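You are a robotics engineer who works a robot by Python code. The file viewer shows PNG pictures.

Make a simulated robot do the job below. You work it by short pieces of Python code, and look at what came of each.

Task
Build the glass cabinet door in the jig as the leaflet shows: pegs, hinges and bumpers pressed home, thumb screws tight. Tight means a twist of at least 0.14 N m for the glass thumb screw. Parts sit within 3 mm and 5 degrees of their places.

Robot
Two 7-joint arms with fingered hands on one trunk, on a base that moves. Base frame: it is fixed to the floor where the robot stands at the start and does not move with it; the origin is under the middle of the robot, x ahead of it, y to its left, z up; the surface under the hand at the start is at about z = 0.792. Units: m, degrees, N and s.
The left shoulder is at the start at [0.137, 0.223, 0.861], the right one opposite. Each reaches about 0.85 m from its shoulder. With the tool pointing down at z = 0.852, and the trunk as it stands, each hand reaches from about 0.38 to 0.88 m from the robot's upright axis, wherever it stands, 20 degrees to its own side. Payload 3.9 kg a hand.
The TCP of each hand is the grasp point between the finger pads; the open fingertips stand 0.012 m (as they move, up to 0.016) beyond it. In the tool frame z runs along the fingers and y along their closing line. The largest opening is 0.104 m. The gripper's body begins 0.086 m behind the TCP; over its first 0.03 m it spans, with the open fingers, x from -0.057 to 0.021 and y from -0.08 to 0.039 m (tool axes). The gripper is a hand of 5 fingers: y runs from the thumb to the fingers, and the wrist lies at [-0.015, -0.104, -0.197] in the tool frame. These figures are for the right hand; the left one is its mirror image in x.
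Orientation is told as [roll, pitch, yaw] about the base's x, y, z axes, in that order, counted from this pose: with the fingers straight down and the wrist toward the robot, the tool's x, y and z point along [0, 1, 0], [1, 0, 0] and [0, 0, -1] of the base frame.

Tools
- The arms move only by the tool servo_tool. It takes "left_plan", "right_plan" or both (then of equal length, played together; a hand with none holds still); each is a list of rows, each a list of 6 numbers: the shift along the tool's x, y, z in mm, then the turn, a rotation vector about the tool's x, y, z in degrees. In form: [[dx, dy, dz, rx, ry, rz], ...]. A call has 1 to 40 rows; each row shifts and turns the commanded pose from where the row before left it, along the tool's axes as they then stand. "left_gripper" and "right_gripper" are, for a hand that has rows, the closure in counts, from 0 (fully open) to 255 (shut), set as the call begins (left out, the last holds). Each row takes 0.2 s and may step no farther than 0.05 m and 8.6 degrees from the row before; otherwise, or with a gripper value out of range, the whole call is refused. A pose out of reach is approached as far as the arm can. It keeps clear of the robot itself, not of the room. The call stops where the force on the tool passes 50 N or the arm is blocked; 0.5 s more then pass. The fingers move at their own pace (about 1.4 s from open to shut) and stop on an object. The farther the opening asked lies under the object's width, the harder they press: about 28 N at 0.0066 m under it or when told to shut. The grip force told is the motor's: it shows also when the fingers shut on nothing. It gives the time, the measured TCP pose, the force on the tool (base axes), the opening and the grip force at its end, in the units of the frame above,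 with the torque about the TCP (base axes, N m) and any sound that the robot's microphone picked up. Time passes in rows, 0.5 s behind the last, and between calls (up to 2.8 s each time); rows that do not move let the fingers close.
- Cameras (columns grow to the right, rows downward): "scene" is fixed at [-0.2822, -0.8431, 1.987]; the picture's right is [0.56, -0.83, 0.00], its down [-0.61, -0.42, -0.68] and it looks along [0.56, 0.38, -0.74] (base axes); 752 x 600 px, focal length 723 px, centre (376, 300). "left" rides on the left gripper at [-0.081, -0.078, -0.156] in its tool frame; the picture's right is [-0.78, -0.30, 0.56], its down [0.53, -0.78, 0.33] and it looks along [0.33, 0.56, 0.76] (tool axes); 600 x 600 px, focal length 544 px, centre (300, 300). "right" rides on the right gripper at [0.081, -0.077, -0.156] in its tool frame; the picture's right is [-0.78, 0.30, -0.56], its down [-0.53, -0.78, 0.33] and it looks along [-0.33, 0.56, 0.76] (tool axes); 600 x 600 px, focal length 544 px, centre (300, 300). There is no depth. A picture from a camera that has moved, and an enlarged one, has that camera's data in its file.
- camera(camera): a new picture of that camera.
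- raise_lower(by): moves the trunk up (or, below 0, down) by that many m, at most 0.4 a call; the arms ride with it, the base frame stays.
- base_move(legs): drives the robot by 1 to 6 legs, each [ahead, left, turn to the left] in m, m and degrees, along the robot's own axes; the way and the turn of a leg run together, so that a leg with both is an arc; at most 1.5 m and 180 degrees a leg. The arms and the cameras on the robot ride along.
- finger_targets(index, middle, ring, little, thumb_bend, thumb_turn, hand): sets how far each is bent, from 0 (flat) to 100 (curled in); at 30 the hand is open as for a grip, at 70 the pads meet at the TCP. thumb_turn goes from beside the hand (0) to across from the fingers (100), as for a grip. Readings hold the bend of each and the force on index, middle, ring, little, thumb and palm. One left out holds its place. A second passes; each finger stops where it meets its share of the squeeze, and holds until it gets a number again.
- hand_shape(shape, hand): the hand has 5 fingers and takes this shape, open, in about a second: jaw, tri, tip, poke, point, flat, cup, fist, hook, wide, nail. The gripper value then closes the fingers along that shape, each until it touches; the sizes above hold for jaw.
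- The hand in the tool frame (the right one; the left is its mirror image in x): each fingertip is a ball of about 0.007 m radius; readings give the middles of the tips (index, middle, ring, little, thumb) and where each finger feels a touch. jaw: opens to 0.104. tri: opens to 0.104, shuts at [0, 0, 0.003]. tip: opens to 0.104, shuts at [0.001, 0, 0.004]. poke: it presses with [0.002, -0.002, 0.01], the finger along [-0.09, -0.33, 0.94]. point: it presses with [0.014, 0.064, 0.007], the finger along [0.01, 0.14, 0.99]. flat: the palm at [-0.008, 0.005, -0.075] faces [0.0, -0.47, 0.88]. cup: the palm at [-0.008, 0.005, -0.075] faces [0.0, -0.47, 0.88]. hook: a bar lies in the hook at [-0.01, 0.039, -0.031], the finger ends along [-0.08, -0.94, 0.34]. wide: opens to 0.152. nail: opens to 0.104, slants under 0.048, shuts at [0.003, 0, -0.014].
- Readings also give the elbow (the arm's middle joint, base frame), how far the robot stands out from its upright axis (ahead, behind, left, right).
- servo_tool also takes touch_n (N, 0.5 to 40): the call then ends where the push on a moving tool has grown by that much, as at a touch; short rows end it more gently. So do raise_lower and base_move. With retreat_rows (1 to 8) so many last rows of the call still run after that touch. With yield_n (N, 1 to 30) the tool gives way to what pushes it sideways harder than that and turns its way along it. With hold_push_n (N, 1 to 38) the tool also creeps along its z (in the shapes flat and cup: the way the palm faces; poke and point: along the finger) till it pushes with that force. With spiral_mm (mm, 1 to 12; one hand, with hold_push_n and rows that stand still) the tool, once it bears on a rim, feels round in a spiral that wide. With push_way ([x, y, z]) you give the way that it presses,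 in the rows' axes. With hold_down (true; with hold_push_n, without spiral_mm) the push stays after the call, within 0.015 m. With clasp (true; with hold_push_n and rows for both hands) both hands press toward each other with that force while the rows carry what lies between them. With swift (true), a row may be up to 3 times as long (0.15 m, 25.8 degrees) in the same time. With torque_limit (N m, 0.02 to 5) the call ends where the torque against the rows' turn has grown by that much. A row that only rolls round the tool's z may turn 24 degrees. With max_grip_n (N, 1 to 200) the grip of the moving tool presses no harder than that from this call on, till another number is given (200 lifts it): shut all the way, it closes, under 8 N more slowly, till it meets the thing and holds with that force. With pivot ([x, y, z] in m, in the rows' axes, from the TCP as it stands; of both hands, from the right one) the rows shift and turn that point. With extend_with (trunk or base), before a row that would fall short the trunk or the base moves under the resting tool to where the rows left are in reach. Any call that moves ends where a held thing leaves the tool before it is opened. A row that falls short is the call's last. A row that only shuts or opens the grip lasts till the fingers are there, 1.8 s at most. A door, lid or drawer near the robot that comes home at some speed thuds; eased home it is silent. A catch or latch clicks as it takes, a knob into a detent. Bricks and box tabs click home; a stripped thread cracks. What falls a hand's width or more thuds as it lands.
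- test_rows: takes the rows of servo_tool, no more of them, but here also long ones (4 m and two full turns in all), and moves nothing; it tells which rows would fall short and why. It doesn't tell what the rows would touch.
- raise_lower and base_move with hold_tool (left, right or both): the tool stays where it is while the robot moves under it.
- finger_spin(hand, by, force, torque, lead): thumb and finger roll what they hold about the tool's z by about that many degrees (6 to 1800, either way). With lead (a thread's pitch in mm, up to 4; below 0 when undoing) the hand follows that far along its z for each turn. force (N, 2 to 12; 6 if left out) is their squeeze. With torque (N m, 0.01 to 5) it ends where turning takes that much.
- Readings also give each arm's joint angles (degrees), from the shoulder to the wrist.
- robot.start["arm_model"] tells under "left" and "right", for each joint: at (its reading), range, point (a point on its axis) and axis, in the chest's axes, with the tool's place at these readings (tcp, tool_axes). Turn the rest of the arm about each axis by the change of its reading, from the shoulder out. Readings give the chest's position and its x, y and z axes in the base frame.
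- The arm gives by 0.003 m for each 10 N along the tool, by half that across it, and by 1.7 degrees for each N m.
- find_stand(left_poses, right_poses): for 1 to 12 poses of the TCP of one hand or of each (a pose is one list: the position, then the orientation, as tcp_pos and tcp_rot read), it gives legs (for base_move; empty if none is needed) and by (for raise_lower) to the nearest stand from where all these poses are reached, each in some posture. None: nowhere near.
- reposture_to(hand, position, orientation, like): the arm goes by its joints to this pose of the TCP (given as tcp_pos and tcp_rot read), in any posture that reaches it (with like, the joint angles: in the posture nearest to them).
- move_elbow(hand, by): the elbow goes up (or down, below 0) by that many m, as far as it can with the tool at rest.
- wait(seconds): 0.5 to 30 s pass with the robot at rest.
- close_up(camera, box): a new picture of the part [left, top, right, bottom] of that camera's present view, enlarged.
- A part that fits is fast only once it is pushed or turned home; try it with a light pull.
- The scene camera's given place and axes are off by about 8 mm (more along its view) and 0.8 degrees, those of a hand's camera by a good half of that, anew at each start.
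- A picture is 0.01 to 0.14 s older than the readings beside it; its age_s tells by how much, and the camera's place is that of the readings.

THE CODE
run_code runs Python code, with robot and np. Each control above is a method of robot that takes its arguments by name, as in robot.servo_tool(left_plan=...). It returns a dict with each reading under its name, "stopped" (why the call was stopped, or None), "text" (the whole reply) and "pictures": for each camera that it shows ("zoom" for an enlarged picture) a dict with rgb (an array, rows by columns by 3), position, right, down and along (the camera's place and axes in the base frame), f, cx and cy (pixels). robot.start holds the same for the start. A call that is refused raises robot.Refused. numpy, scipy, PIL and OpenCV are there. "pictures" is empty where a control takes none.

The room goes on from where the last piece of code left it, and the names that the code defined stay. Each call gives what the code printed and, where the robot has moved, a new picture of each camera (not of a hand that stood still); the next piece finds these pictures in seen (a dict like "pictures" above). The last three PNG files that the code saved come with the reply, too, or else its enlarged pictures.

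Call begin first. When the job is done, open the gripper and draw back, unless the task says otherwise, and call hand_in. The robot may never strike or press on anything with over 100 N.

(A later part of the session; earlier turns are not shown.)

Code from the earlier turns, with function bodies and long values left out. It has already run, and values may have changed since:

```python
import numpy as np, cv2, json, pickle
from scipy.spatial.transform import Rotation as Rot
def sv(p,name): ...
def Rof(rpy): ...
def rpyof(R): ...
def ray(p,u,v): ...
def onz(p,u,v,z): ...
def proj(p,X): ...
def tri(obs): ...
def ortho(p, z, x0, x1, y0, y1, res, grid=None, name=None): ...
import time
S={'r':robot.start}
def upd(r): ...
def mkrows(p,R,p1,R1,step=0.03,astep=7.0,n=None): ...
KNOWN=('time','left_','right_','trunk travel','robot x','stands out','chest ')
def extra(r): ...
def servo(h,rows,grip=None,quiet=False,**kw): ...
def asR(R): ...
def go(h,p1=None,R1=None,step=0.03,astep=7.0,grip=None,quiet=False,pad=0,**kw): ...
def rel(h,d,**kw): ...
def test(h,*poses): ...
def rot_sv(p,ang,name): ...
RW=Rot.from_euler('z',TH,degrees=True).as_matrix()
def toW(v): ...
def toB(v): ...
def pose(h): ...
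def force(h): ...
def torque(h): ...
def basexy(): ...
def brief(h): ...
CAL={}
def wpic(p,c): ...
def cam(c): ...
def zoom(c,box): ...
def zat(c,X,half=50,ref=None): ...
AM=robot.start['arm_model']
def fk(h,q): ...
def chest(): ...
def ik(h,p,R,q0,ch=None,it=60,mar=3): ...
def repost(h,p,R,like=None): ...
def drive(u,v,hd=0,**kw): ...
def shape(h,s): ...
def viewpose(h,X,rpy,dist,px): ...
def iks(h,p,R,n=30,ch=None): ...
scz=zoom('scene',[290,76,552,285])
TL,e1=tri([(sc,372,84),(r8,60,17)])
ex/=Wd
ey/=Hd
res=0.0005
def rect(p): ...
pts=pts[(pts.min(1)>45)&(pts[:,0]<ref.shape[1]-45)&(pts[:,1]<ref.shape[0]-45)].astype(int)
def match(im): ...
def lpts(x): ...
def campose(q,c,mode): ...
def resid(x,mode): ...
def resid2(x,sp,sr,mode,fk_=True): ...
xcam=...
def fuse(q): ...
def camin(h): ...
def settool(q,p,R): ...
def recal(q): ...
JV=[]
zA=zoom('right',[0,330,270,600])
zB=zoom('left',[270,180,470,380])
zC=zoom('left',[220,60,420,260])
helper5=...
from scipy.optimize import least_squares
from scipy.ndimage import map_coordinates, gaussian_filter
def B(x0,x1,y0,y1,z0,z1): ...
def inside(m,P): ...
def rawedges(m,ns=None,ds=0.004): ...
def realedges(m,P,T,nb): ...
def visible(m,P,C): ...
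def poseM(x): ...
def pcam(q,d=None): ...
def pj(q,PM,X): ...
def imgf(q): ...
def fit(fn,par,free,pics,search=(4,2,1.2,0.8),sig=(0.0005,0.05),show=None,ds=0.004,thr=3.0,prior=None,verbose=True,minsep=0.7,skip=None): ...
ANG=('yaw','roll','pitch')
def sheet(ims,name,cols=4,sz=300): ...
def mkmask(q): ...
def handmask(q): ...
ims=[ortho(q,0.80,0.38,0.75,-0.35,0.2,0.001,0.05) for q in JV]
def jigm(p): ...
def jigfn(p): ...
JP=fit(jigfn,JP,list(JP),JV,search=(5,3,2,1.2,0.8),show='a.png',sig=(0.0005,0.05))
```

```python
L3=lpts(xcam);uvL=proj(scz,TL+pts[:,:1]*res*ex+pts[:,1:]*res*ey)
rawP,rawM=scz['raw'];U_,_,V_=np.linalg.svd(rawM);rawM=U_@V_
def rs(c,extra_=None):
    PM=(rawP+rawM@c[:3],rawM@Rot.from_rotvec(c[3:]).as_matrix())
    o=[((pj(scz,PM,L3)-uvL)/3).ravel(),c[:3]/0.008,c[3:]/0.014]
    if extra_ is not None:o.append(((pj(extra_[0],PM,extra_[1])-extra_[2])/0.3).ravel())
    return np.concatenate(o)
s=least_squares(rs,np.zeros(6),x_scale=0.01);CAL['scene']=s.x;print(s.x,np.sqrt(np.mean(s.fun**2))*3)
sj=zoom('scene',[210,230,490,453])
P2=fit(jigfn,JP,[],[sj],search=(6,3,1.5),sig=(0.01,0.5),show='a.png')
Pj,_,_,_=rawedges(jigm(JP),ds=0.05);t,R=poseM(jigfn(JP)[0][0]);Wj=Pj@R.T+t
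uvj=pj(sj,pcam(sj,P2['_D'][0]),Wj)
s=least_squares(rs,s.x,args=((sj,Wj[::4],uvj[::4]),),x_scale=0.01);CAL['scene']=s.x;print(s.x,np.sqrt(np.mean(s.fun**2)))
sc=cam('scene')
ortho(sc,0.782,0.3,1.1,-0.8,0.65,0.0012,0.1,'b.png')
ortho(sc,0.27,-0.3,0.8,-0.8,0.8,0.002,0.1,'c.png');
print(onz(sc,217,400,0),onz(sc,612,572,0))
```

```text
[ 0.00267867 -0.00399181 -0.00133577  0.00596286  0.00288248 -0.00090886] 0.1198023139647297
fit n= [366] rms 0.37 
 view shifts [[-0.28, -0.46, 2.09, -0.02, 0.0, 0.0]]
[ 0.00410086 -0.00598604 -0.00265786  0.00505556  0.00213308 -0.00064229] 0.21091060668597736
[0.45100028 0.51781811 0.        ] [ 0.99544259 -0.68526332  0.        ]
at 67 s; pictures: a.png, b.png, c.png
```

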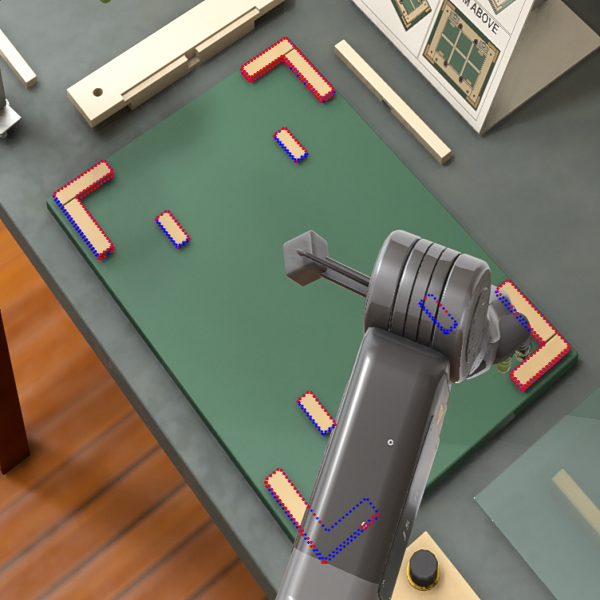

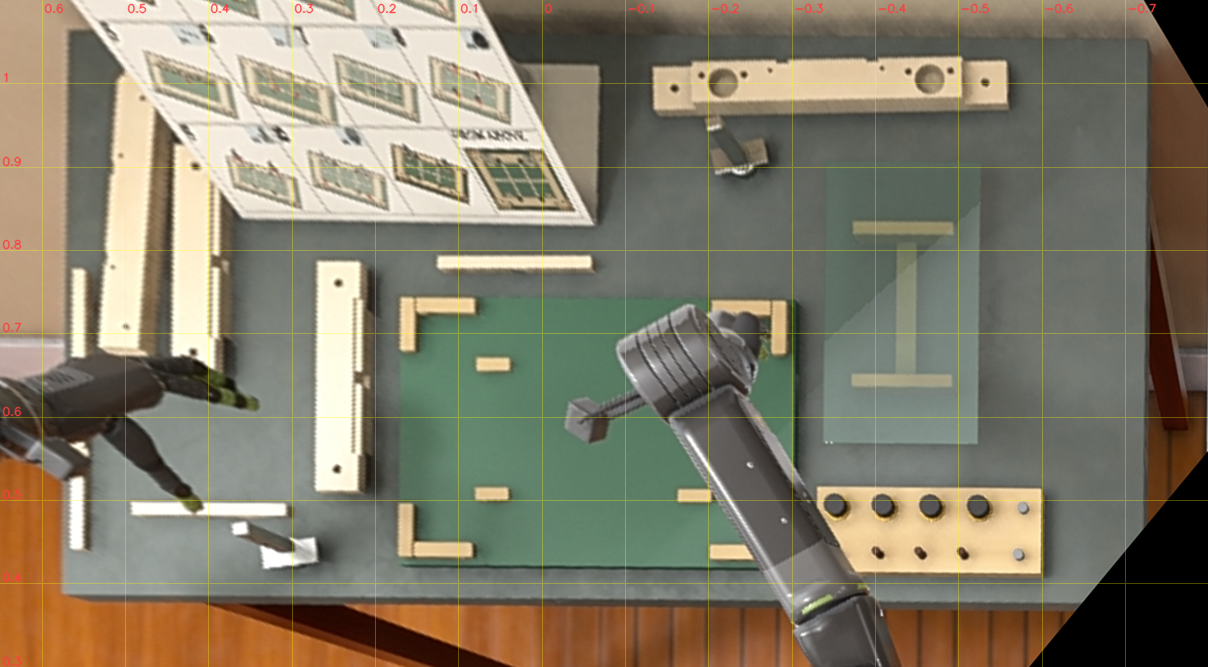

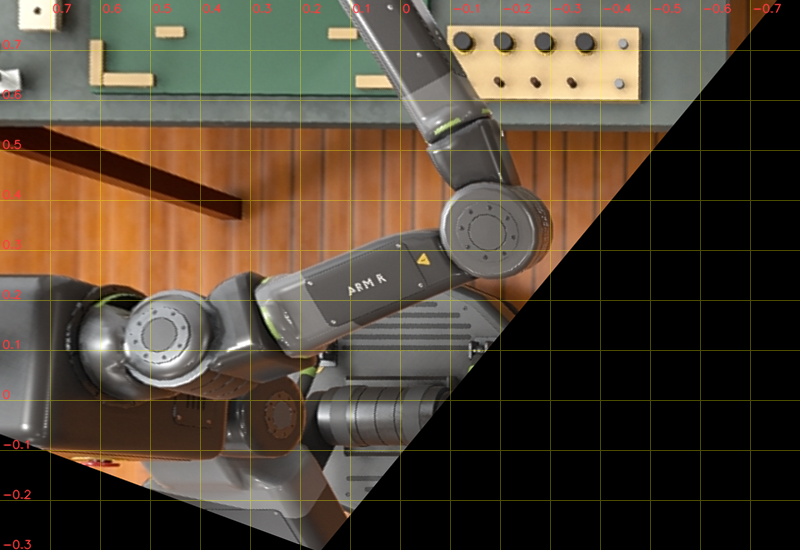

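```python
LV=[]
for p,rpy in(([0.58,0.30,0.93],[0,0,-25]),([0.62,0.42,0.95],[0,-5,-30]),([0.60,0.52,0.95],[0,0,-40]),([0.66,0.40,0.97],[15,-5,-5]),([0.45,0.45,0.97],[0,5,-20])):
    q,e=ik('left',p,rpy,S['left_joint angles'])
    if e>1e-3: print('skip',p,e);continue
    r=go('left',p,rpy,pad=2);LV.append(cam('left'))
sheet(LV,'a.png',3,520)
ortho(LV[0],0.802,0.5,0.82,0.15,0.3,0.0003,0.01,'b.png');
```

```text
L p=[0.5789, 0.2983, 0.9296] rot=[0.1, -0.1, -24.9] F=[0.8, 0.3, -0.7] T=[-0.03, 0.02, -0.01] w=0.1036 g=0.0 ff=[0.1, 0.0, 0.0, 0.1, 0.1, 0.1]  left joints allow a turn about the tool's z of: [100.0, -170.0]
L p=[0.6215, 0.424, 0.9504] rot=[-0.3, -5.0, -29.7] F=[0.3, -0.6, -0.3] T=[0.02, -0.02, 0.05] w=0.1036 g=0.0 ff=[0.0, 0.0, 0.0, 0.1, 0.1, 0.0]  left joints allow a turn about the tool's z of: [40.0, -150.0]
L p=[0.6001, 0.5194, 0.9494] rot=[-0.1, 0.0, -40.1] F=[-0.7, -0.7, 0.2] T=[-0.03, 0.01, 0.0] w=0.1036 g=0.1 ff=[0.0, 0.0, 0.1, 0.0, 0.0, 0.1]  left joints allow a turn about the tool's z of: [0.0, -150.0]
L p=[0.6591, 0.3971, 0.9679] rot=[15.5, -4.9, -5.3] F=[-0.4, 0.6, -0.6] T=[-0.0, 0.04, 0.01] w=0.1036 g=0.1 ff=[0.1, 0.1, 0.0, 0.1, 0.0, 0.1]  left joints allow a turn about the tool's z of: [70.0, -110.0]
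L p=[0.4512, 0.4504, 0.9714] rot=[-0.2, 4.7, -20.0] F=[0.4, 0.5, 1.3] T=[0.01, -0.02, -0.01] w=0.1036 g=0.1 ff=[0.0, 0.0, 0.0, 0.1, 0.1, 0.1]  left joints allow a turn about the tool's z of: [120.0, -180.0]
at 76 s; pictures: scene, left, a.png, b.png
```

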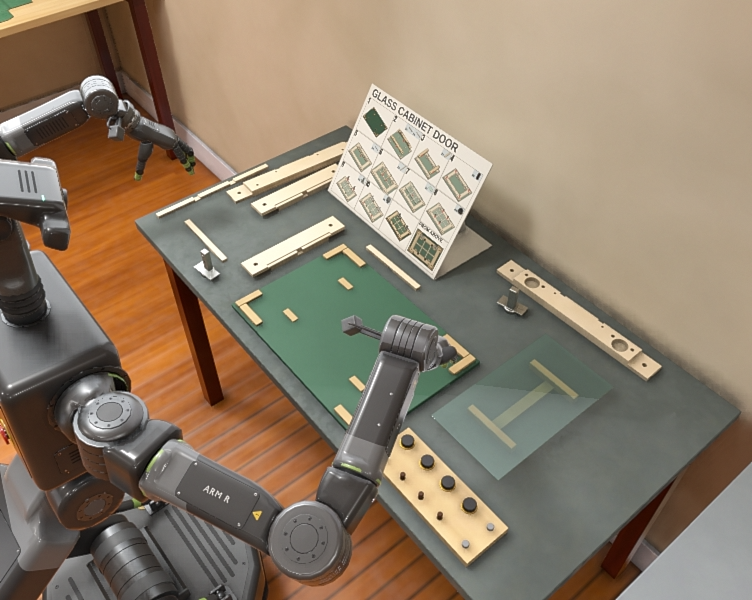

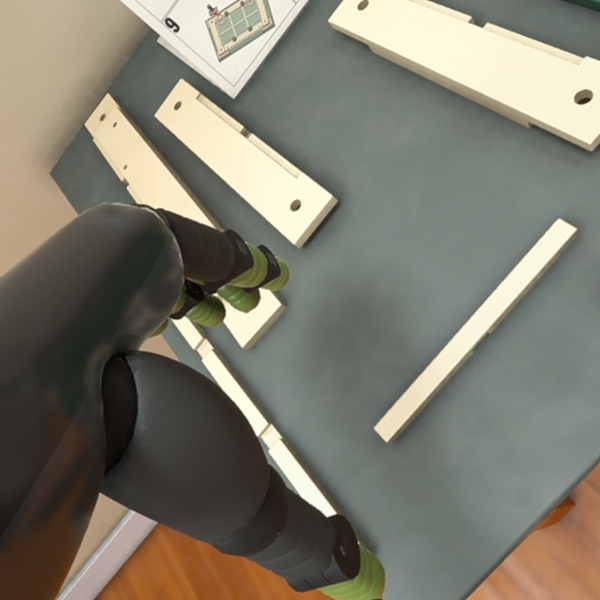

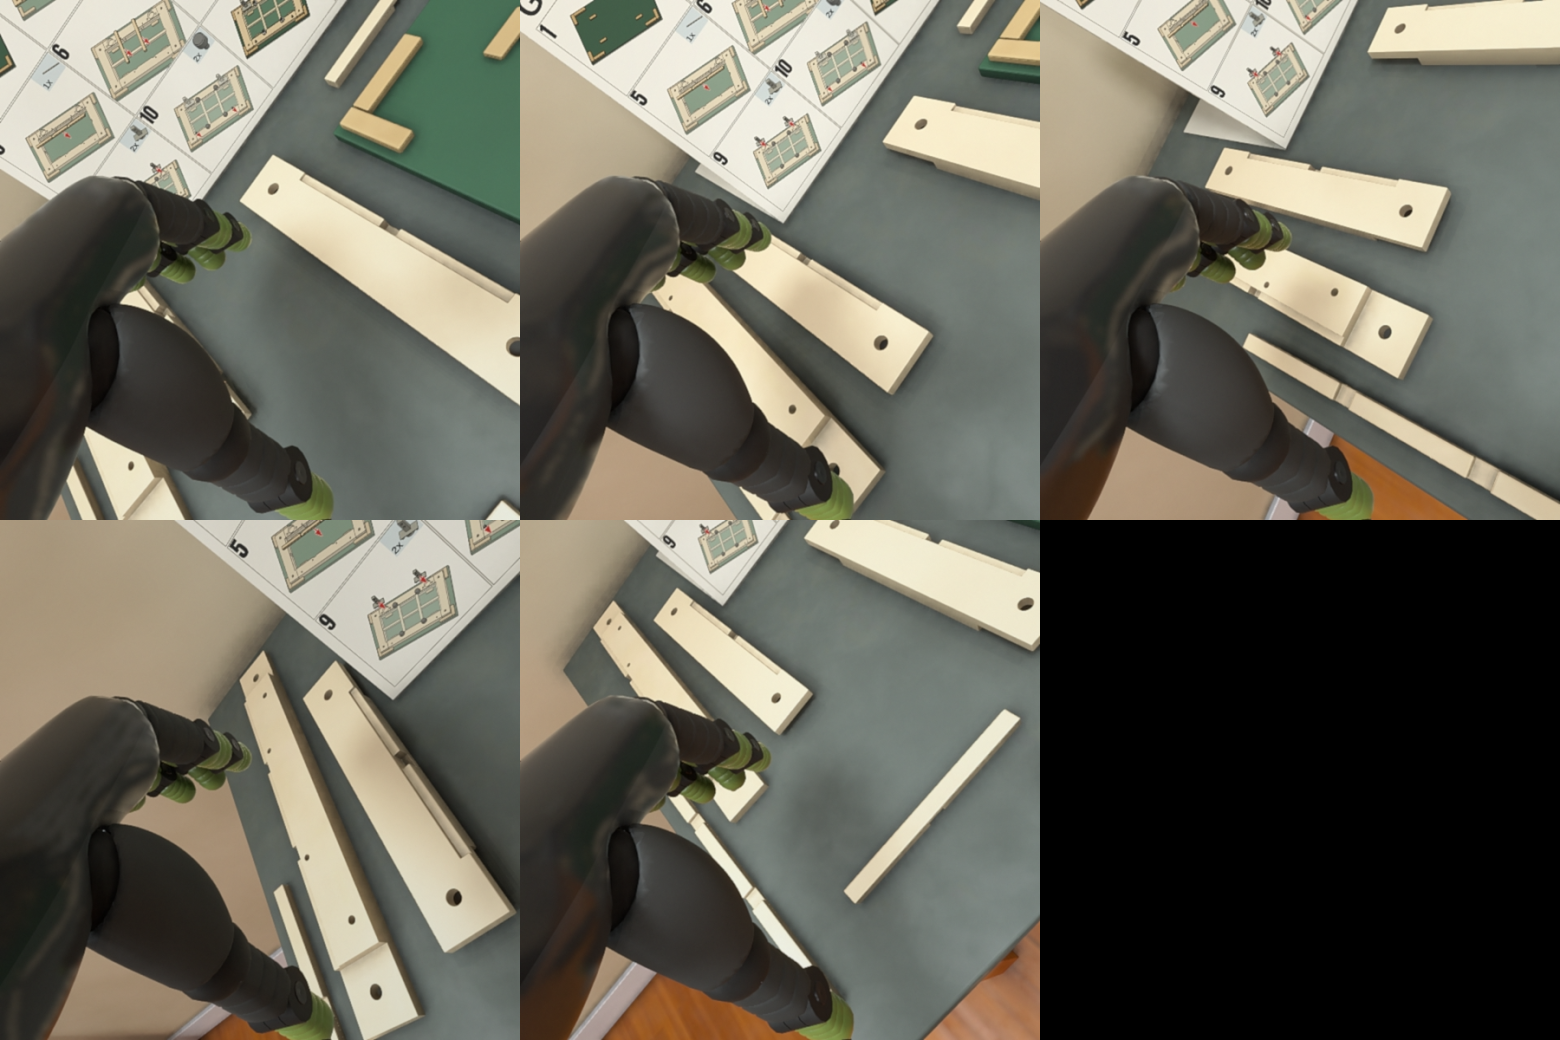

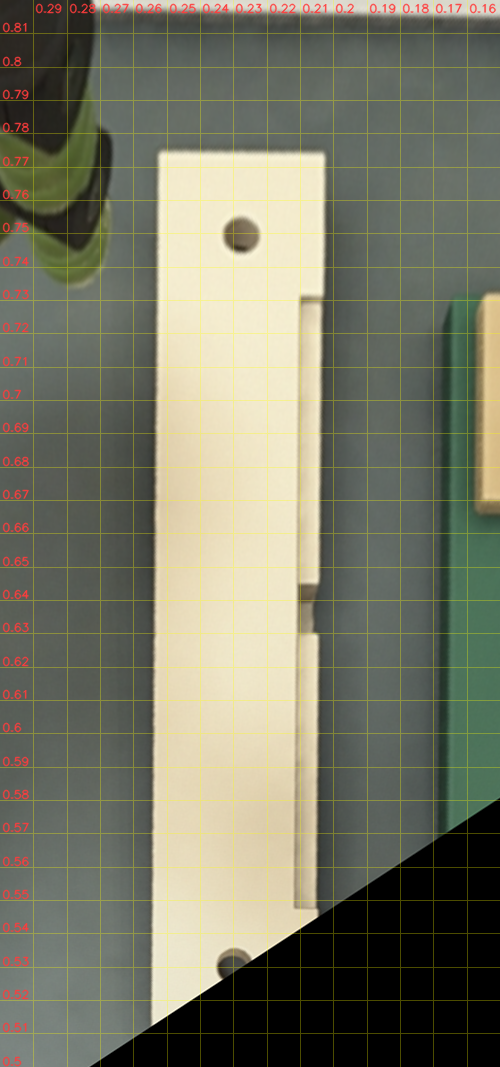

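```python
helper6 = r'''
def railm(p):
    L=p['DW']/2;w=p['W']/2;T=p['T'];e=0.002;lp=L-p['lap'];rb=-w+p['rw']
    return dict(add=[B(-L,L,-w,w,0,T)],sub=[B(lp,L+e,-w-e,w+e,-e,p['lz']),B(-lp,-L-e,-w-e,w+e,-e,p['lz']),B(-p['rl'],p['rl'],-w-e,rb,T-p['rd'],T+e),B(-p['nw']/2,p['nw']/2,-w-e,-w+p['nl'],T-p['nd'],T+e)],holes=[(s*p['hx'],0,T,p['hr']) for s in(-1,1)])
def stilem(p,hinge=False):
    L=p['DL']/2;w=p['W']/2;T=p['T'];e=0.002;lp=L-p['lap'];rb=w-p['rw']
    sub=[B(-w-e,w+e,lp,L+e,p['lz'],T+e),B(-w-e,w+e,-lp,-L-e,p['lz'],T+e),B(rb,w+e,-lp-e,lp+e,T-p['rd'],T+e)]
    holes=[]
    for s in(-1,1):
        sub.append(B(w-p['nl'],w+e,s*p['ny']-p['nw']/2,s*p['ny']+p['nw']/2,T-p['nd'],T+e))
        holes+=[(0,s*p['hy'],p['lz'],p['hr']),(p['tx'],s*p['ty'],T,p['tr'])]
        if hinge: holes+=[(p['cx'],s*p['cy'],T,p['cr']),(p['dx'],s*(p['cy']+p['dy']),T,p['dr']),(p['dx'],s*(p['cy']-p['dy']),T,p['dr'])]
        else: holes+=[(p['bx'],s*p['by'],T,p['br'])]
    return dict(add=[B(-w,w,-L,L,0,T)],sub=sub,holes=holes)
def lbarm(p):
    w=p['bw']/2;L=p['bL']/2;e=0.002
    return dict(add=[B(-w,w,-L,L,0,p['bh'])],sub=[B(-w-e,w+e,s*p['ny']-p['bn']/2,s*p['ny']+p['bn']/2,p['bh']/2,p['bh']+e) for s in(-1,1)])
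def sbarm(p):
    w=p['bw']/2;L=p['bS']/2;e=0.002
    return dict(add=[B(-L,L,-w,w,0,p['bh'])],sub=[B(-p['bn']/2,p['bn']/2,-w-e,w+e,-e,p['bh']/2)])
_raw0=globals().get('_raw0',rawedges)
def rawedges(m,ns=None,ds=0.004):
    # also the edges where a cut leaves the body: clip every cut to the body's hull
    if m.get('sub') and len(m['add'])==1:
        a=np.array(m['add'][0]);m=dict(m);m['sub']=[list(np.maximum(b[:3],a[:3]))+list(np.minimum(b[3:],a[3:])) for b in m['sub']]
    return _raw0(m,ns,ds)
'''
open('h6.py','w').write(helper6); exec(helper6)
DP=dict(DW=0.27,DL=0.42,W=0.05,T=0.02,lap=0.05,lz=0.01,rw=0.007,rd=0.004,rl=0.092,nw=0.015,nl=0.007,nd=0.014,hx=0.11,hy=0.185,hr=0.0052,ny=0.0535,tx=0.012,ty=0.066,tr=0.003,bx=-0.007,by=0.135,br=0.003,bw=0.014,bh=0.01,bL=0.333,bS=0.183,bn=0.015,tz=0.782,
  r1x=0.640,r1y=0.229,a_r1=-0.6,r2x=0.79,r2y=0.40,a_r2=0,sx=0.815,sy=0.488,a_s=88,lx=0.605,ly=0.545,a_l=90,b1x=0.485,b1y=0.39,a_b1=90)
ims=[ortho(LV[3],0.802,0.4,1.06,0.28,0.6,0.0006,0.02),ortho(LV[4],0.792,0.4,1.06,0.28,0.6,0.0006,0.02),ortho(LV[2],0.792,0.4,1.06,0.28,0.6,0.0006,0.02)]
sv(np.hstack(ims),'a.png')
```

```text
at 76 s; pictures: a.png
```

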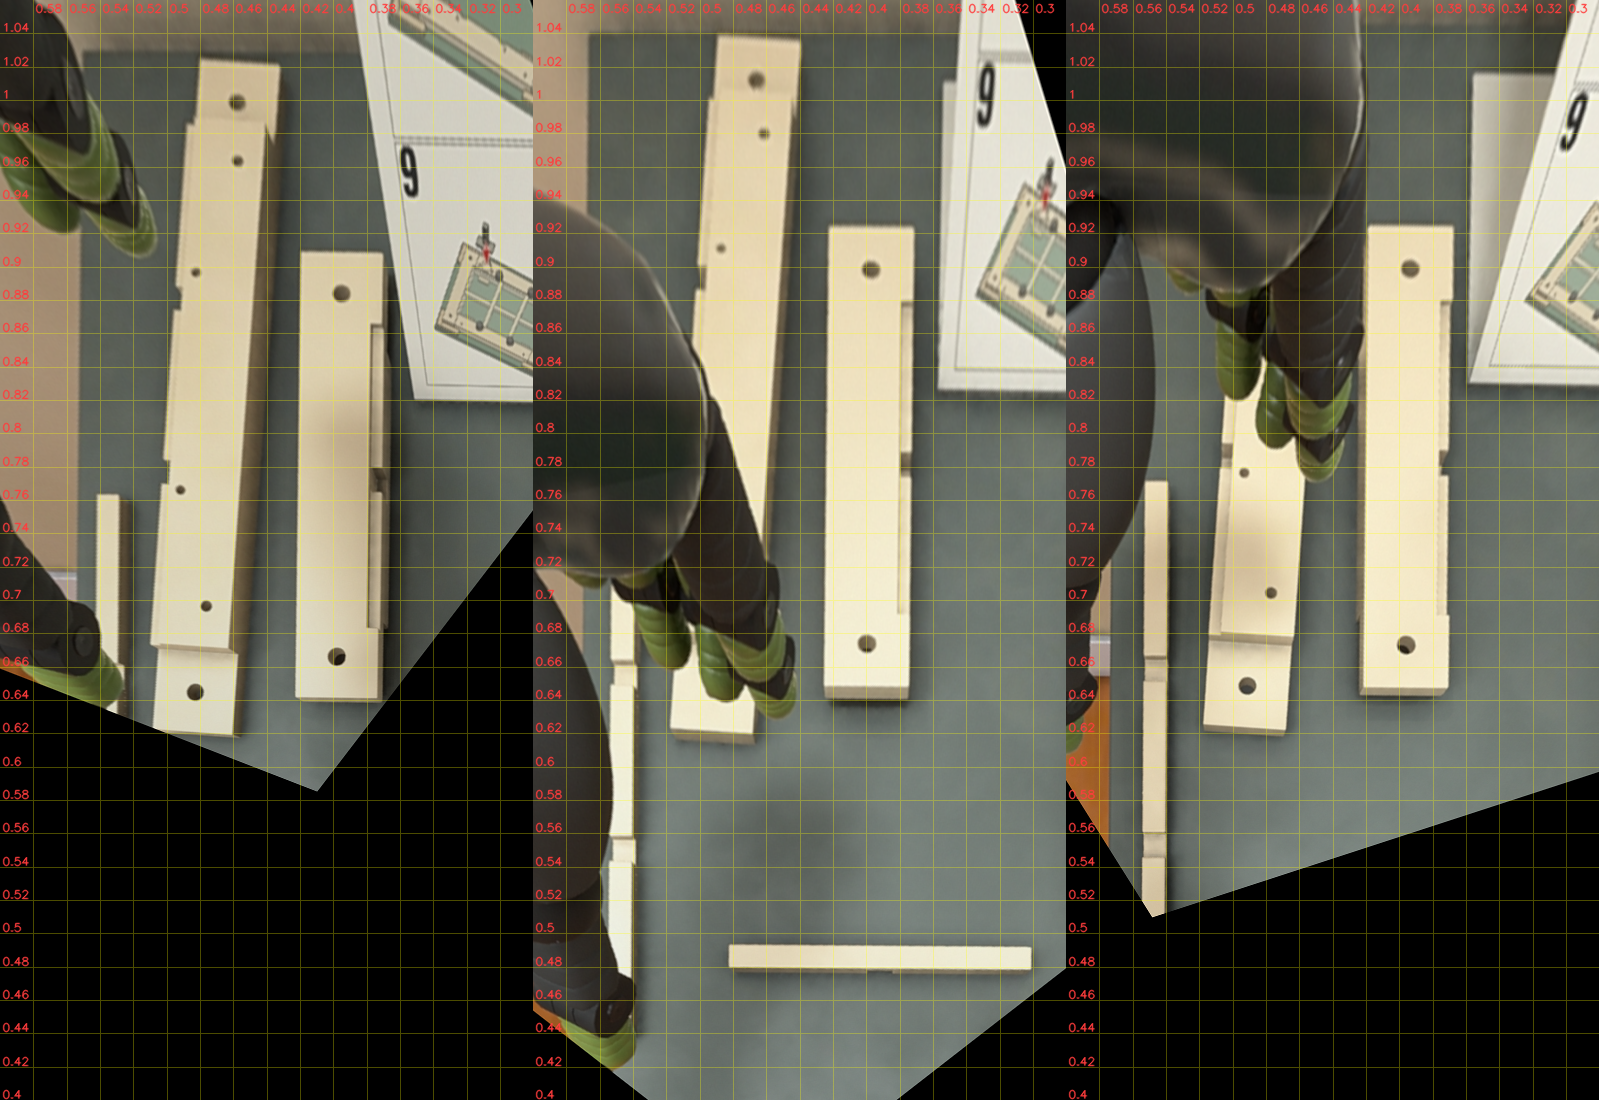

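```python
DP.update(r2x=0.774,r2y=0.397,a_r2=-0.7,sx=0.829,sy=0.479,a_s=86.0,lx=0.604,ly=0.546,a_l=89.6,b1x=0.486,b1y=0.392,a_b1=89.6,tz=0.781)
def leftfn(p):
    z=p['tz']
    return [([p['r1x'],p['r1y'],z,0,0,p['a_r1']],railm(p)),([p['r2x'],p['r2y'],z,0,0,p['a_r2']],railm(p)),([p['sx'],p['sy'],z,0,0,p['a_s']],stilem(p)),([p['lx'],p['ly'],z,0,0,p['a_l']],lbarm(p)),([p['b1x'],p['b1y'],z,0,0,p['a_b1']],sbarm(p))]
posk=['tz','r1x','r1y','a_r1','r2x','r2y','a_r2','sx','sy','a_s','lx','ly','a_l','b1x','b1y','a_b1']
t0=time.time()
DP=fit(leftfn,DP,posk,LV+[JV[-1]],search=(4,2.5),ds=0.006)
DP=fit(leftfn,DP,[k for k in DP if not k.startswith('_')],LV+[JV[-1]],search=(2,1.2,0.8),show='a.png',ds=0.005);print(time.time()-t0)
```

```text
fit n= [152, 353, 502, 621, 731, 113] rms 0.40 tz=0.7801(0.3) r1x=0.6399(0.3) r1y=0.2285(0.2) a_r1=-0.50(0.04) r2x=0.7778(0.2) r2y=0.3980(0.2) a_r2=-0.65(0.04) sx=0.8321(0.3) sy=0.4790(0.3) a_s=86.02(0.04) lx=0.6063(0.3) ly=0.5478(0.3) a_l=89.52(0.06) b1x=0.4872(0.2) b1y=0.3916(0.3) a_b1=89.50(0.09)
 view shifts [[-0.61, -0.15, -0.65, 0.0, 0.03, 0.0], [0.3, 0.22, -0.57, 0.01, 0.01, -0.01], [-0.52, 0.39, -0.14, 0.0, 0.01, -0.03], [0.36, 0.12, 0.64, -0.02, -0.01, 0.04], [0.16, -0.34, 0.62, -0.03, -0.01, -0.02], [0.3, -0.25, 0.12, -0.01, -0.01, -0.01]]
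fit n= [164, 404, 592, 723, 831, 129] rms 0.29 DW=0.2698(0.5) DL=0.4199(0.7) W=0.0501(0.1) T=0.0188(0.1) lap=0.0505(0.1) lz=0.0092(0.1) rw=0.0076(0.1) rd=0.0034(0.1) rl=0.0923(0.2) nw=0.0160(0.7) nl=0.0069(0.5) nd=0.0145(0.8) hx=0.1099(0.2) hy=0.1849(0.3) hr=0.0051(0.0) ny=0.0532(0.2) tx=0.0106(0.1) ty=0.0660(0.2) tr=0.0024(0.1) bx=-0.0099(0.1) by=0.1349(0.3) br=0.0030(0.1) bw=0.0139(0.1) bh=0.0086(0.2) bL=0.3329(0.9) bS=0.1828(0.4) bn=0.0156(0.3) tz=0.7816(0.6) r1x=0.6398(0.4) r1y=0.2286(0.3) a_r1=-0.51(0.03) r2x=0.7774(0.6) r2y=0.3979(0.2) a_r2=-0.65(0.03) sx=0.8332(0.6) sy=0.4786(0.3) a_s=86.02(0.03) lx=0.6061(0.4) ly=0.5476(0.4) a_l=89.56(0.04) b1x=0.4873(0.2) b1y=0.3915(0.3) a_b1=89.51(0.05)
 view shifts [[-0.62, -0.05, -0.66, 0.0, 0.03, -0.01], [0.32, 0.2, -0.65, -0.03, 0.02, -0.01], [-0.64, 0.25, -0.1, -0.03, 0.03, -0.03], [0.16, 0.09, 0.76, -0.02, -0.01, 0.06], [0.29, -0.42, 0.57, -0.02, -0.04, -0.04], [0.5, -0.05, 0.07, 0.0, -0.0, -0.0]]
16.995728492736816
at 76 s; pictures: a.png
```

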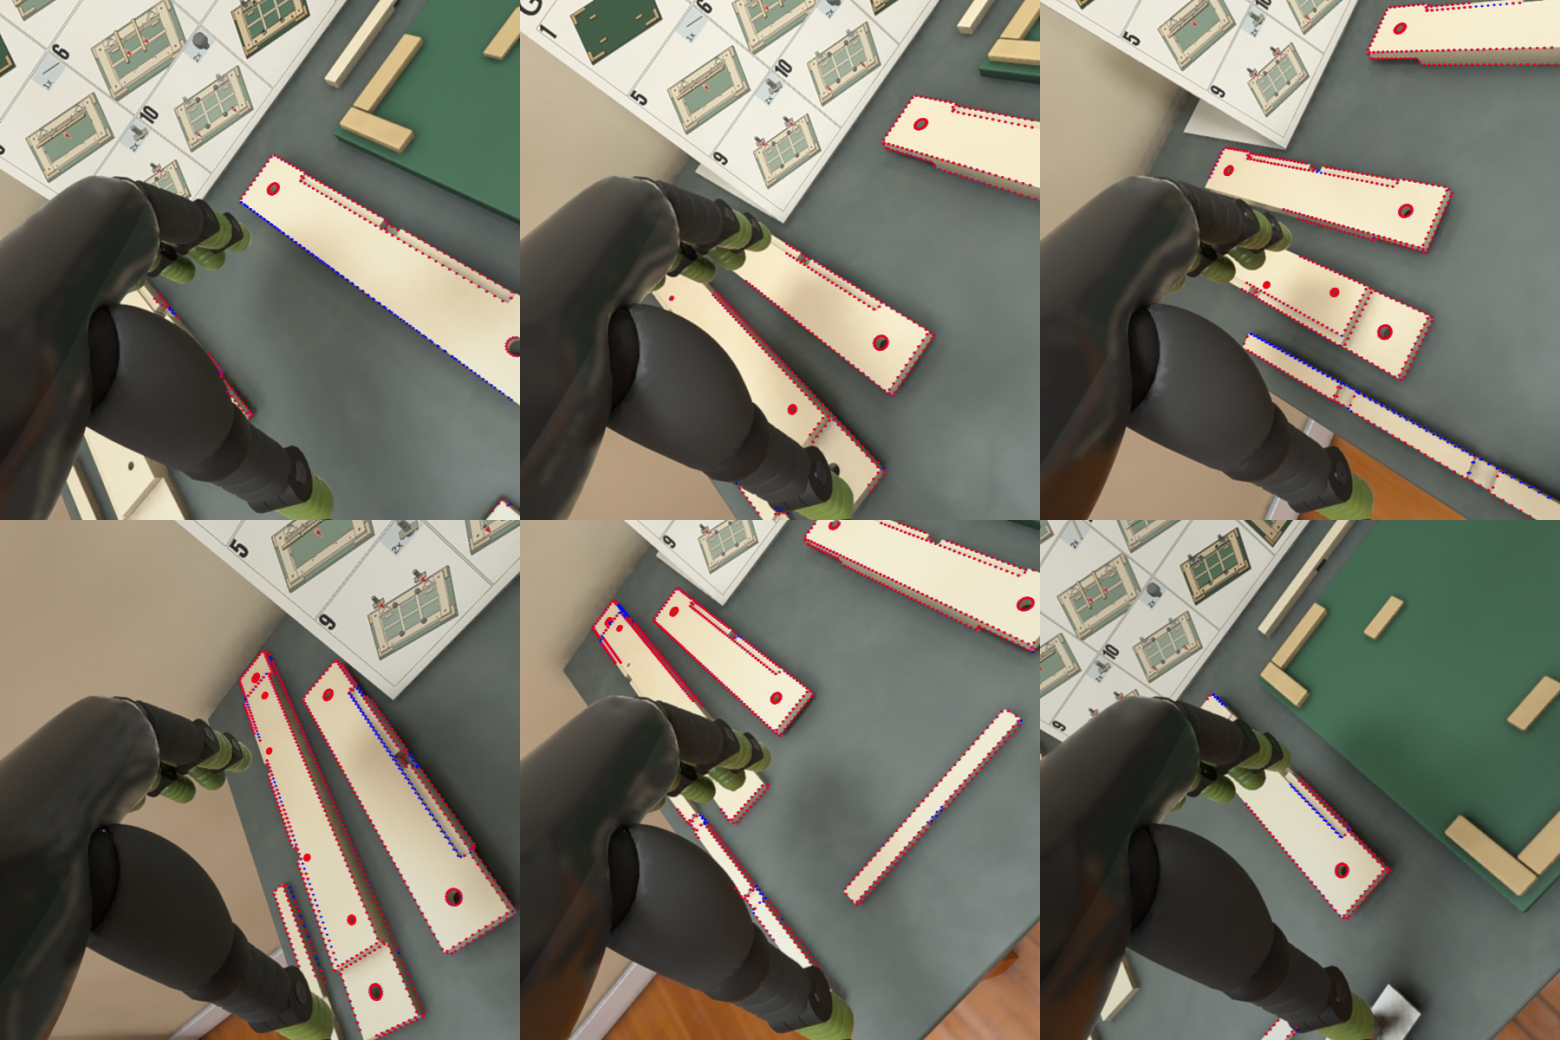

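```python
FT={}
for s_ in('tri','tip','nail','wide','jaw'):
    shape('right',s_);FT[s_]=[]
    for g in(0,60,100,130,160,190,220,255):
        servo('right',[[0]*6]*3,g,quiet=True);t=np.array(S['right_fingertips']);FT[s_].append((g,S['right_width'],t))
        print(s_,g,S['right_width'],np.round(t*1e3).astype(int).tolist(),S['right_bend'])
servo('right',[[0]*6],0)
```

```text
R p=[0.4977, -0.361, 0.9815] rot=[-0.1, 5.1, 24.8] F=[0.4, 0.3, 0.0] T=[0.0, 0.02, -0.02] w=0.1020 g=0.0 ff=[0.0, 0.0, 0.0, 0.0, 0.1, 0.0] None 
tri 0 0.102 [[8, 58, 3], [-8, 59, 4], [-25, -7, -55], [-36, -8, -62], [0, -60, 2]] [31.0, 30.0, 95.0, 96.0, 30.0, 97.0]
tri 60 0.0788 [[9, 48, 4], [-9, 46, 4], [-25, -8, -55], [-36, -8, -62], [0, -47, 3]] [39.0, 39.0, 95.0, 96.0, 41.0, 99.0]
tri 100 0.0625 [[8, 39, 4], [-9, 39, 4], [-25, -7, -55], [-36, -8, -62], [1, -40, 3]] [45.0, 46.0, 95.0, 96.0, 47.0, 99.0]
tri 130 0.0507 [[8, 33, 4], [-9, 31, 4], [-24, -8, -56], [-36, -8, -62], [0, -32, 2]] [50.0, 51.0, 95.0, 96.0, 50.0, 100.0]
tri 160 0.0385 [[8, 27, 4], [-9, 26, 4], [-26, -7, -54], [-36, -8, -62], [0, -26, 2]] [55.0, 56.0, 95.0, 96.0, 55.0, 100.0]
tri 190 0.0247 [[9, 20, 4], [-9, 20, 4], [-26, -7, -54], [-36, -8, -63], [0, -21, 2]] [60.0, 60.0, 95.0, 96.0, 61.0, 100.0]
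tri 220 0.0125 [[9, 14, 3], [-9, 15, 5], [-26, -7, -54], [-36, -8, -62], [-1, -15, 3]] [65.0, 64.0, 95.0, 96.0, 65.0, 100.0]
tri 255 0.0001 [[9, 3, 3], [-9, 2, 1], [-25, -6, -62], [-36, -7, -68], [0, 0, 2]] [71.0, 72.0, 99.0, 100.0, 71.0, 100.0]
R p=[0.4977, -0.361, 0.9814] rot=[-0.1, 5.1, 24.8] F=[0.3, 0.8, -0.6] T=[-0.04, 0.02, -0.04] w=0.0923 g=0.1 ff=[0.0, 0.0, 0.0, 0.0, 0.0, 0.1] None 
tip 0 0.0963 [[-1, 58, 4], [-9, -4, -47], [-25, -7, -54], [-37, -7, -62], [0, -59, 2]] [31.0, 93.0, 95.0, 96.0, 34.0, 97.0]
tip 60 0.0729 [[0, 44, 4], [-9, -4, -47], [-24, -7, -56], [-36, -8, -62], [0, -44, 3]] [41.0, 93.0, 95.0, 96.0, 44.0, 99.0]
tip 100 0.0647 [[-1, 39, 4], [-9, -4, -47], [-24, -7, -56], [-36, -8, -62], [0, -38, 3]] [45.0, 93.0, 95.0, 96.0, 45.0, 100.0]
tip 130 0.0508 [[0, 33, 4], [-9, -4, -47], [-24, -7, -56], [-36, -8, -62], [0, -33, 2]] [50.0, 93.0, 95.0, 96.0, 51.0, 100.0]
tip 160 0.0381 [[0, 26, 4], [-9, -4, -47], [-26, -6, -54], [-37, -8, -61], [0, -28, 2]] [55.0, 93.0, 95.0, 96.0, 55.0, 100.0]
tip 190 0.0256 [[0, 20, 4], [-9, -4, -47], [-26, -6, -54], [-35, -9, -62], [0, -21, 3]] [60.0, 93.0, 95.0, 96.0, 61.0, 100.0]
tip 220 0.0143 [[0, 15, 4], [-9, -4, -47], [-26, -6, -54], [-35, -9, -62], [0, -15, 3]] [63.0, 93.0, 95.0, 96.0, 64.0, 100.0]
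tip 255 0.0 [[4, 3, 4], [-10, -4, -52], [-25, -7, -60], [-37, -7, -67], [-1, -6, 3]] [70.0, 96.0, 98.0, 99.0, 70.0, 100.0]
R p=[0.4977, -0.3609, 0.9814] rot=[-0.1, 5.1, 24.8] F=[0.5, 0.0, -0.2] T=[-0.01, -0.02, 0.02] w=0.0960 g=0.1 ff=[0.1, 0.1, 0.0, 0.0, 0.0, 0.1] None 
nail 0 0.0951 [[0, 54, 4], [-9, -4, -48], [-25, -7, -56], [-38, -8, -62], [0, -60, 2]] [33.0, 93.0, 95.0, 96.0, 33.0, 97.0]
nail 60 0.0797 [[0, 47, 4], [-9, -4, -48], [-24, -7, -55], [-37, -8, -62], [0, -48, 2]] [39.0, 93.0, 95.0, 96.0, 40.0, 99.0]
nail 100 0.0632 [[1, 39, -2], [-9, -4, -48], [-25, -8, -55], [-37, -9, -62], [0, -38, -4]] [48.0, 93.0, 95.0, 96.0, 38.0, 100.0]
nail 130 0.0514 [[0, 32, -12], [-9, -4, -48], [-25, -7, -56], [-37, -8, -62], [0, -33, -12]] [58.0, 93.0, 95.0, 96.0, 38.0, 100.0]
nail 160 0.0373 [[1, 27, -14], [-9, -4, -48], [-25, -7, -56], [-36, -8, -62], [2, -26, -15]] [66.0, 93.0, 95.0, 96.0, 45.0, 100.0]
nail 190 0.0268 [[2, 21, -13], [-9, -4, -48], [-25, -7, -55], [-36, -9, -61], [3, -21, -15]] [71.0, 93.0, 95.0, 96.0, 50.0, 100.0]
nail 220 0.014 [[2, 15, -13], [-9, -4, -48], [-25, -7, -55], [-37, -8, -61], [3, -15, -16]] [73.0, 93.0, 95.0, 96.0, 50.0, 100.0]
nail 255 0.0001 [[5, 3, -15], [-9, -4, -52], [-25, -7, -60], [-37, -8, -66], [3, -7, -14]] [77.0, 96.0, 98.0, 99.0, 51.0, 100.0]
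R p=[0.4978, -0.361, 0.9813] rot=[-0.1, 5.1, 24.8] F=[0.5, -0.4, -0.4] T=[0.02, -0.0, 0.0] w=0.1457 g=0.1 ff=[0.0, 0.0, 0.0, 0.1, 0.0, 0.0] None 
wide 0 0.1519 [[6, 83, -14], [-11, 83, -13], [-28, 84, -17], [-46, 78, -38], [0, -84, -16]] [14.0, 16.0, 13.0, 0.0, 0.0, 100.0]
wide 60 0.1165 [[6, 65, -1], [-11, 65, 1], [-28, 67, -4], [-43, 63, -23], [0, -64, -2]] [27.0, 27.0, 26.0, 23.0, 11.0, 97.0]
wide 100 0.0938 [[7, 52, 5], [-12, 53, 4], [-27, 54, 0], [-43, 53, -17], [-1, -55, 2]] [35.0, 34.0, 35.0, 35.0, 33.0, 98.0]
wide 130 0.0767 [[6, 44, 4], [-10, 44, 4], [-27, 45, -1], [-42, 45, -14], [0, -45, 3]] [41.0, 41.0, 41.0, 43.0, 40.0, 99.0]
wide 160 0.0564 [[5, 36, 4], [-11, 35, 3], [-27, 36, 0], [-42, 38, -12], [0, -36, 3]] [48.0, 48.0, 48.0, 48.0, 49.0, 100.0]
wide 190 0.0394 [[6, 26, 4], [-11, 25, 3], [-28, 28, 0], [-43, 30, -12], [0, -27, 2]] [56.0, 55.0, 55.0, 55.0, 54.0, 100.0]
wide 220 0.02 [[6, 17, 4], [-11, 19, 4], [-28, 17, 0], [-42, 21, -11], [0, -18, 3]] [62.0, 62.0, 62.0, 62.0, 62.0, 100.0]
wide 255 0.0 [[7, 4, 4], [-11, 2, 3], [-28, 3, 0], [-43, 6, -12], [-1, 1, 0]] [70.0, 72.0, 71.0, 71.0, 74.0, 100.0]
R p=[0.4977, -0.361, 0.9814] rot=[-0.1, 5.1, 24.8] F=[0.6, -0.7, 0.1] T=[0.01, 0.0, 0.02] w=0.0970 g=0.1 ff=[0.0, 0.1, 0.0, 0.0, 0.1, 0.1] None 
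jaw 0 0.0966 [[6, 59, 3], [-11, 60, 4], [-28, 59, 0], [-43, 57, -20], [0, -60, 1]] [31.0, 30.0, 30.0, 30.0, 34.0, 97.0]
jaw 60 0.0802 [[5, 46, 5], [-12, 47, 4], [-27, 48, 0], [-43, 48, -14], [1, -48, 3]] [40.0, 39.0, 39.0, 40.0, 39.0, 99.0]
jaw 100 0.0642 [[6, 38, 3], [-11, 38, 5], [-27, 39, 0], [-42, 40, -12], [0, -40, 3]] [46.0, 46.0, 46.0, 46.0, 45.0, 99.0]
jaw 130 0.0507 [[6, 32, 4], [-11, 32, 4], [-26, 33, 0], [-43, 34, -12], [0, -34, 2]] [51.0, 50.0, 50.0, 50.0, 51.0, 100.0]
jaw 160 0.0377 [[6, 26, 5], [-11, 26, 4], [-27, 27, 0], [-43, 29, -11], [0, -27, 3]] [56.0, 55.0, 55.0, 55.0, 56.0, 100.0]
jaw 190 0.0284 [[6, 20, 4], [-11, 20, 4], [-27, 21, 0], [-43, 24, -12], [0, -21, 2]] [60.0, 60.0, 59.0, 59.0, 58.0, 100.0]
jaw 220 0.0149 [[6, 13, 4], [-11, 14, 5], [-27, 15, 0], [-42, 17, -12], [0, -15, 2]] [65.0, 65.0, 64.0, 64.0, 65.0, 100.0]
jaw 255 0.0 [[8, 3, 3], [-11, 3, 4], [-27, 4, 0], [-43, 6, -12], [-1, 6, -2]] [71.0, 71.0, 71.0, 71.0, 72.0, 100.0]
R p=[0.4977, -0.3609, 0.9815] rot=[-0.1, 5.1, 24.8] F=[0.4, -0.2, 0.0] T=[-0.0, -0.02, -0.04] w=0.1010 g=0.1 ff=[0.1, 0.0, 0.1, 0.0, 0.1, 0.0]  right joints allow a turn about the tool's z of: [180.0, -120.0]
at 139 s; pictures: scene
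```

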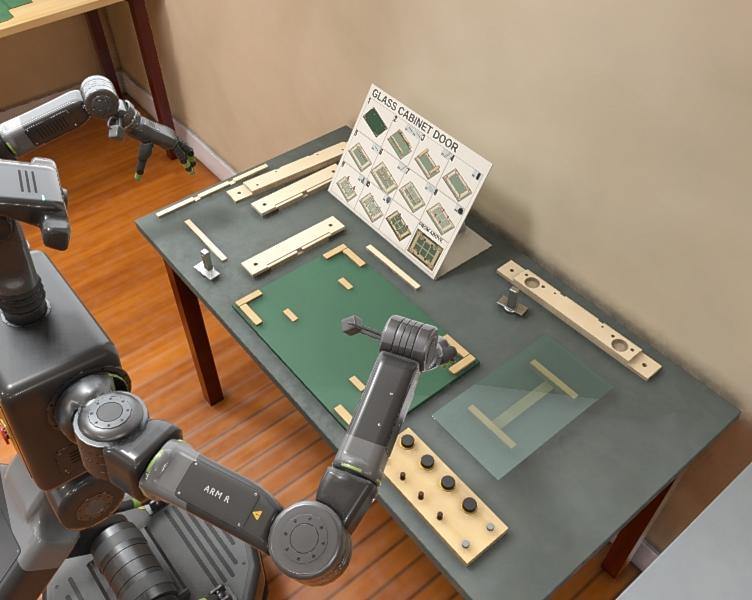

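```python
helper7 = r'''
def chest_at(u,v,hd,ch=None):
    cp,cR=ch or chest();b=basexy();Ra=Rot.from_euler('z',hd-b[2],degrees=True).as_matrix()
    return np.array([u,v,0])+Ra@(cp-[b[0],b[1],0]),Ra@cR
def ikm(h,p,R,q0,ch=None):
    # IK, then drift in the null space away from the limits
    q,e=ik(h,p,R,q0,ch);rg=np.array(AM[h]['range']);mid=rg.mean(1);hw=(rg[:,1]-rg[:,0])/2
    if e>1e-3: return q,-e*1000
    for k in range(4):
        g=-((q-mid)/hw)**5*25;q2,e2=ik(h,p,R,q+g,ch)
        if e2<1e-3 and (((q2-mid)/hw)**6).sum()<(((q-mid)/hw)**6).sum(): q=q2
        else: break
    return q,np.minimum(q-rg[:,0],rg[:,1]-q).min()
def Ryaw(a): return Rof([0,0,a])
def sweep(h,way,q0=None,ch=None,v=True):
    q=np.array(q0 if q0 is not None else S[h+'_joint angles']);out=[];ch=ch or chest()
    for p,R in way:
        q,m=ikm(h,p,R,q,ch);el=ch[0]+ch[1]@fk(h,q)[2][3];out.append(m)
        if v: print(np.round(p,3),np.round(rpyof(asR(R))),'margin %.0f'%m,np.round(q),'elbow',np.round(el,2))
    return out,q
'''
open('h7.py','w').write(helper7); exec(helper7)
for st in((0.12,0.2,-35),(0.12,0.1,-20),(0.12,0.15,-45),(0.1,0.25,-50)):
    print(st);sweep('left',[([0.6,0.45,0.95],[0,0,-60]),([0.833,0.479,0.87],[0,0,-94]),([0.833,0.479,0.793],[0,0,-94]),([0.6,0.3,0.88],[0,0,-120]),([0.5,0.1,0.88],[0,0,-150]),([0.468,-0.07,0.88],[0,0,-180]),([0.468,-0.07,0.805],[0,0,-180])],ch=chest_at(*st))
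```

```text
(0.12, 0.2, -35)
[0.6  0.45 0.95] [  0.   0. -60.] margin 20 [ 85. 127. -77. 123. 117. -59. -33.] elbow [0.29 0.69 1.14]
[0.833 0.479 0.87 ] [  0.   0. -94.] margin 23 [ 83.  71. -76.  33. 123. -92. -97.] elbow [0.55 0.55 1.08]
[0.833 0.479 0.793] [  0.   0. -94.] margin 22 [  69.   65.  -66.   24.  122.  -89. -105.] elbow [0.56 0.52 1.04]
[0.6  0.3  0.88] [   0.    0. -120.] margin 32 [ 60.  91. -60. 112. 123. -70. -71.] elbow [0.48 0.62 1.1 ]
[0.5  0.1  0.88] [   0.    0. -150.] margin 33 [ 71.  49. -64. 111. 108. -82. -57.] elbow [0.59 0.44 1.02]
[ 0.468 -0.07   0.88 ] [   0.    0. -180.] margin 20 [ 84.  11. -75.  71. 112. -95. -83.] elbow [0.57 0.22 1.04]
[ 0.468 -0.07   0.805] [   0.    0. -180.] margin 26 [ 78.  10. -80.  67. 108. -89. -89.] elbow [0.56 0.22 1.01]
(0.12, 0.1, -20)
[0.6  0.45 0.95] [  0.   0. -60.] margin 38 [ 79. 108. -70. 106. 122. -65. -47.] elbow [0.27 0.63 1.14]
[0.833 0.479 0.87 ] [  0.   0. -94.] margin -48 [  87.   53.  -62.   20.  104. -100. -105.] elbow [0.52 0.47 1.08]
[0.833 0.479 0.793] [  0.   0. -94.] margin -57 [  75.   51.  -48.   20.   95.  -96. -109.] elbow [0.51 0.46 1.04]
[0.6  0.3  0.88] [   0.    0. -120.] margin 25 [ 53.  73. -43.  99. 116. -90. -78.] elbow [0.42 0.56 1.04]
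[0.5  0.1  0.88] [   0.    0. -150.] margin 23 [ 69.  43. -61. 109. 110. -92. -66.] elbow [0.52 0.42 1.  ]
[ 0.468 -0.07   0.88 ] [   0.    0. -180.] margin 18 [ 84.   8. -78.  78. 114. -97. -87.] elbow [0.54 0.21 1.04]
[ 0.468 -0.07   0.805] [   0.    0. -180.] margin 24 [ 79.   8. -84.  75. 110. -91. -93.] elbow [0.54 0.22 1.01]
(0.12, 0.15, -45)
[0.6  0.45 0.95] [  0.   0. -60.] margin 3 [109. 144. -82. 116. 112. -82. -42.] elbow [0.28 0.61 1.05]
[0.833 0.479 0.87 ] [  0.   0. -94.] margin 18 [  90.   85.  -98.   24.  138.  -97. -110.] elbow [0.57 0.48 1.1 ]
[0.833 0.479 0.793] [  0.   0. -94.] margin -2 [  65.   74. -100.    7.  161.  -96. -121.] elbow [0.59 0.44 1.05]
[0.6  0.3  0.88] [   0.    0. -120.] margin 29 [ 89. 114. -91. 115. 126. -74. -82.] elbow [0.44 0.58 1.12]
[0.5  0.1  0.88] [   0.    0. -150.] margin 19 [ 84.  77. -83. 125. 118. -69. -63.] elbow [0.6  0.44 1.09]
[ 0.468 -0.07   0.88 ] [   0.    0. -180.] margin 30 [ 86.  35. -81.  95. 118. -85. -77.] elbow [0.62 0.21 1.06]
[ 0.468 -0.07   0.805] [   0.    0. -180.] margin 34 [ 77.  34. -82.  92. 111. -81. -82.] elbow [0.62 0.21 1.02]
(0.1, 0.25, -50)
[0.6  0.45 0.95] [  0.   0. -60.] margin 4 [ 96. 143. -81. 126. 112. -65. -29.] elbow [0.3  0.7  1.11]
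[0.833 0.479 0.87 ] [  0.   0. -94.] margin 29 [  95.   92. -100.   45.  134.  -86.  -96.] elbow [0.55 0.57 1.1 ]
[0.833 0.479 0.793] [  0.   0. -94.] margin 12 [  70.   87.  -96.   39.  152.  -78. -107.] elbow [0.57 0.55 1.09]
[0.6  0.3  0.88] [   0.    0. -120.] margin 28 [ 75. 107. -80. 116. 127. -64. -73.] elbow [0.5  0.63 1.14]
[0.5  0.1  0.88] [   0.    0. -150.] margin 30 [ 75.  65. -70. 114. 113. -72. -57.] elbow [0.61 0.44 1.06]
[ 0.468 -0.07   0.88 ] [   0.    0. -180.] margin 23 [ 84.  25. -75.  73. 114. -92. -82.] elbow [0.58 0.22 1.05]
[ 0.468 -0.07   0.805] [   0.    0. -180.] margin 28 [ 78.  24. -78.  70. 110. -87. -87.] elbow [0.58 0.22 1.01]
at 139 s; pictures: none, as the robot has not moved
```

```python
helper8 = r'''
E={}
def rawpose(h): return toW(S[h+'_tcp_pos']),RW.T@Rof(S[h+'_tcp_rot'])
def ereset(h): E[h]=[*rawpose(h),0.7**2]
def pose(h):
    if h not in E: ereset(h)
    return E[h][0].copy(),E[h][1].copy()
def emeas(h,pm,Rm,var):
    p,R,v=E[h]
    if np.linalg.norm(pm-p)>0.0035: v=25
    K=v/(v+var);E[h]=[p+K*(pm-p),R@Rot.from_rotvec(max(K,0.3)*Rot.from_matrix(R.T@Rm).as_rotvec()).as_matrix(),v*(1-K)]
def eroll(h,rows,r,kw):
    p,R,v=E[h];L=0;A=0
    for w in rows:
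        p=p+R@np.array(w[:3])*1e-3;R=R@Rot.from_rotvec(w[3:],degrees=True).as_matrix();L+=np.linalg.norm(w[:3]);A+=np.linalg.norm(w[3:])
    if r['stopped'] or any(k in kw for k in('hold_push_n','yield_n','pivot','extend_with')): ereset(h);return
    E[h]=[p,R,v+min(1.0,(0.006*L)**2+(0.02*A)**2)+0.01];emeas(h,*rawpose(h),0.7**2)
def servo(h,rows,grip=None,quiet=False,**kw):
    pose(h);rows=[[float(x) for x in w] for w in rows];a={h+'_plan':rows}
    if grip is not None: a[h+'_gripper']=int(grip)
    r=upd(robot.servo_tool(**a,**kw));eroll(h,rows,r,kw)
    if not quiet or r['stopped']: print(brief(h),'STOP:'+str(r['stopped']) if r['stopped'] else '',extra(r))
    return r
def extra(r):
    return ' | '.join(l for l in r['text'].split('\n') if l and not l.startswith(KNOWN) and 'joints allow a turn' not in l)
def wpic(p,c):
    q=dict(p); q['cam']=c
    for k in('position','right','down','along'): q[k]=toW(p[k])
    q['raw']=(q['position'].copy(),np.stack([q['right'],q['down'],q['along']],1))
    if c in('left','right'): q['tool']=rawpose(c); q['tips']=np.array(S[c+'_fingertips'])
    return recal(q)
_drive=globals().get('_drive',drive);_repost=globals().get('_repost',repost)
def drive(*a,**k):
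    r=_drive(*a,**k);ereset('left');ereset('right');return r
def repost(h,*a,**k):
    r=_repost(h,*a,**k);ereset(h);return r
def lift(by,**k):
    r=upd(robot.raise_lower(by=by,**k));ereset('left');ereset('right');print(r['stopped'],extra(r),np.round(chest()[0],3));return r
def path(h,way,step=0.03,astep=7.0,grip=None,pad=0,**kw):
    p,R=pose(h);rows=[]
    for p1,R1 in way:
        R1=R if R1 is None else asR(R1);rows+=mkrows(p,R,p1,R1,step,astep);p,R=np.array(p1,float),R1
    rows+=[[0]*6]*pad
    while rows:
        r=servo(h,rows[:40],grip,len(rows)>40,**kw);rows=rows[40:]
        if r['stopped']:break
    return r
def gw(w): return int(round(255*(1-w/0.104)))
def joints(h): print(h,S[h+'_joint angles'],'elbow',np.round(toW(S[h+'_elbow']),3))
'''
open('h8.py','w').write(helper8); exec(helper8)
go('left',[0.38,0.47,1.0],[0,0,-20]);go('right',[0.42,-0.36,1.02],[0,0,10])
drive(0.14,0.2,-35);joints('left');joints('right');print(brief('left'))
```

```text
L p=[0.3795, 0.4694, 0.9998] rot=[0.1, 0.1, -19.9] F=[-1.0, -0.4, -0.3] T=[0.02, -0.02, 0.0] w=0.1036 g=0.0 ff=[0.0, 0.1, 0.0, 0.1, 0.0, 0.0]  
R p=[0.4211, -0.3605, 1.0183] rot=[0.0, -0.1, 10.2] F=[-0.4, 0.4, 0.2] T=[0.0, -0.01, -0.04] w=0.1010 g=0.2 ff=[0.1, 0.0, 0.0, 0.1, 0.0, 0.0]  
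base [  0.1969   0.1533 -34.9   ] None 
left [80.0, 102.1, -59.2, 109.6, 105.2, -66.8, -11.2] elbow [0.496 0.601 1.124]
right [90.1, 85.4, -60.8, 120.3, 85.7, -76.7, 25.5] elbow [-0.054 -0.346  1.105]
L p=[0.7716, 0.3217, 0.9993] rot=[0.0, 0.1, -54.8] F=[-0.1, -0.2, 0.4] T=[-0.01, -0.0, -0.02] w=0.1036 g=0.2 ff=[0.0, 0.1, 0.1, 0.1, 0.0, 0.1]
at 145 s; pictures: scene, right, left
```

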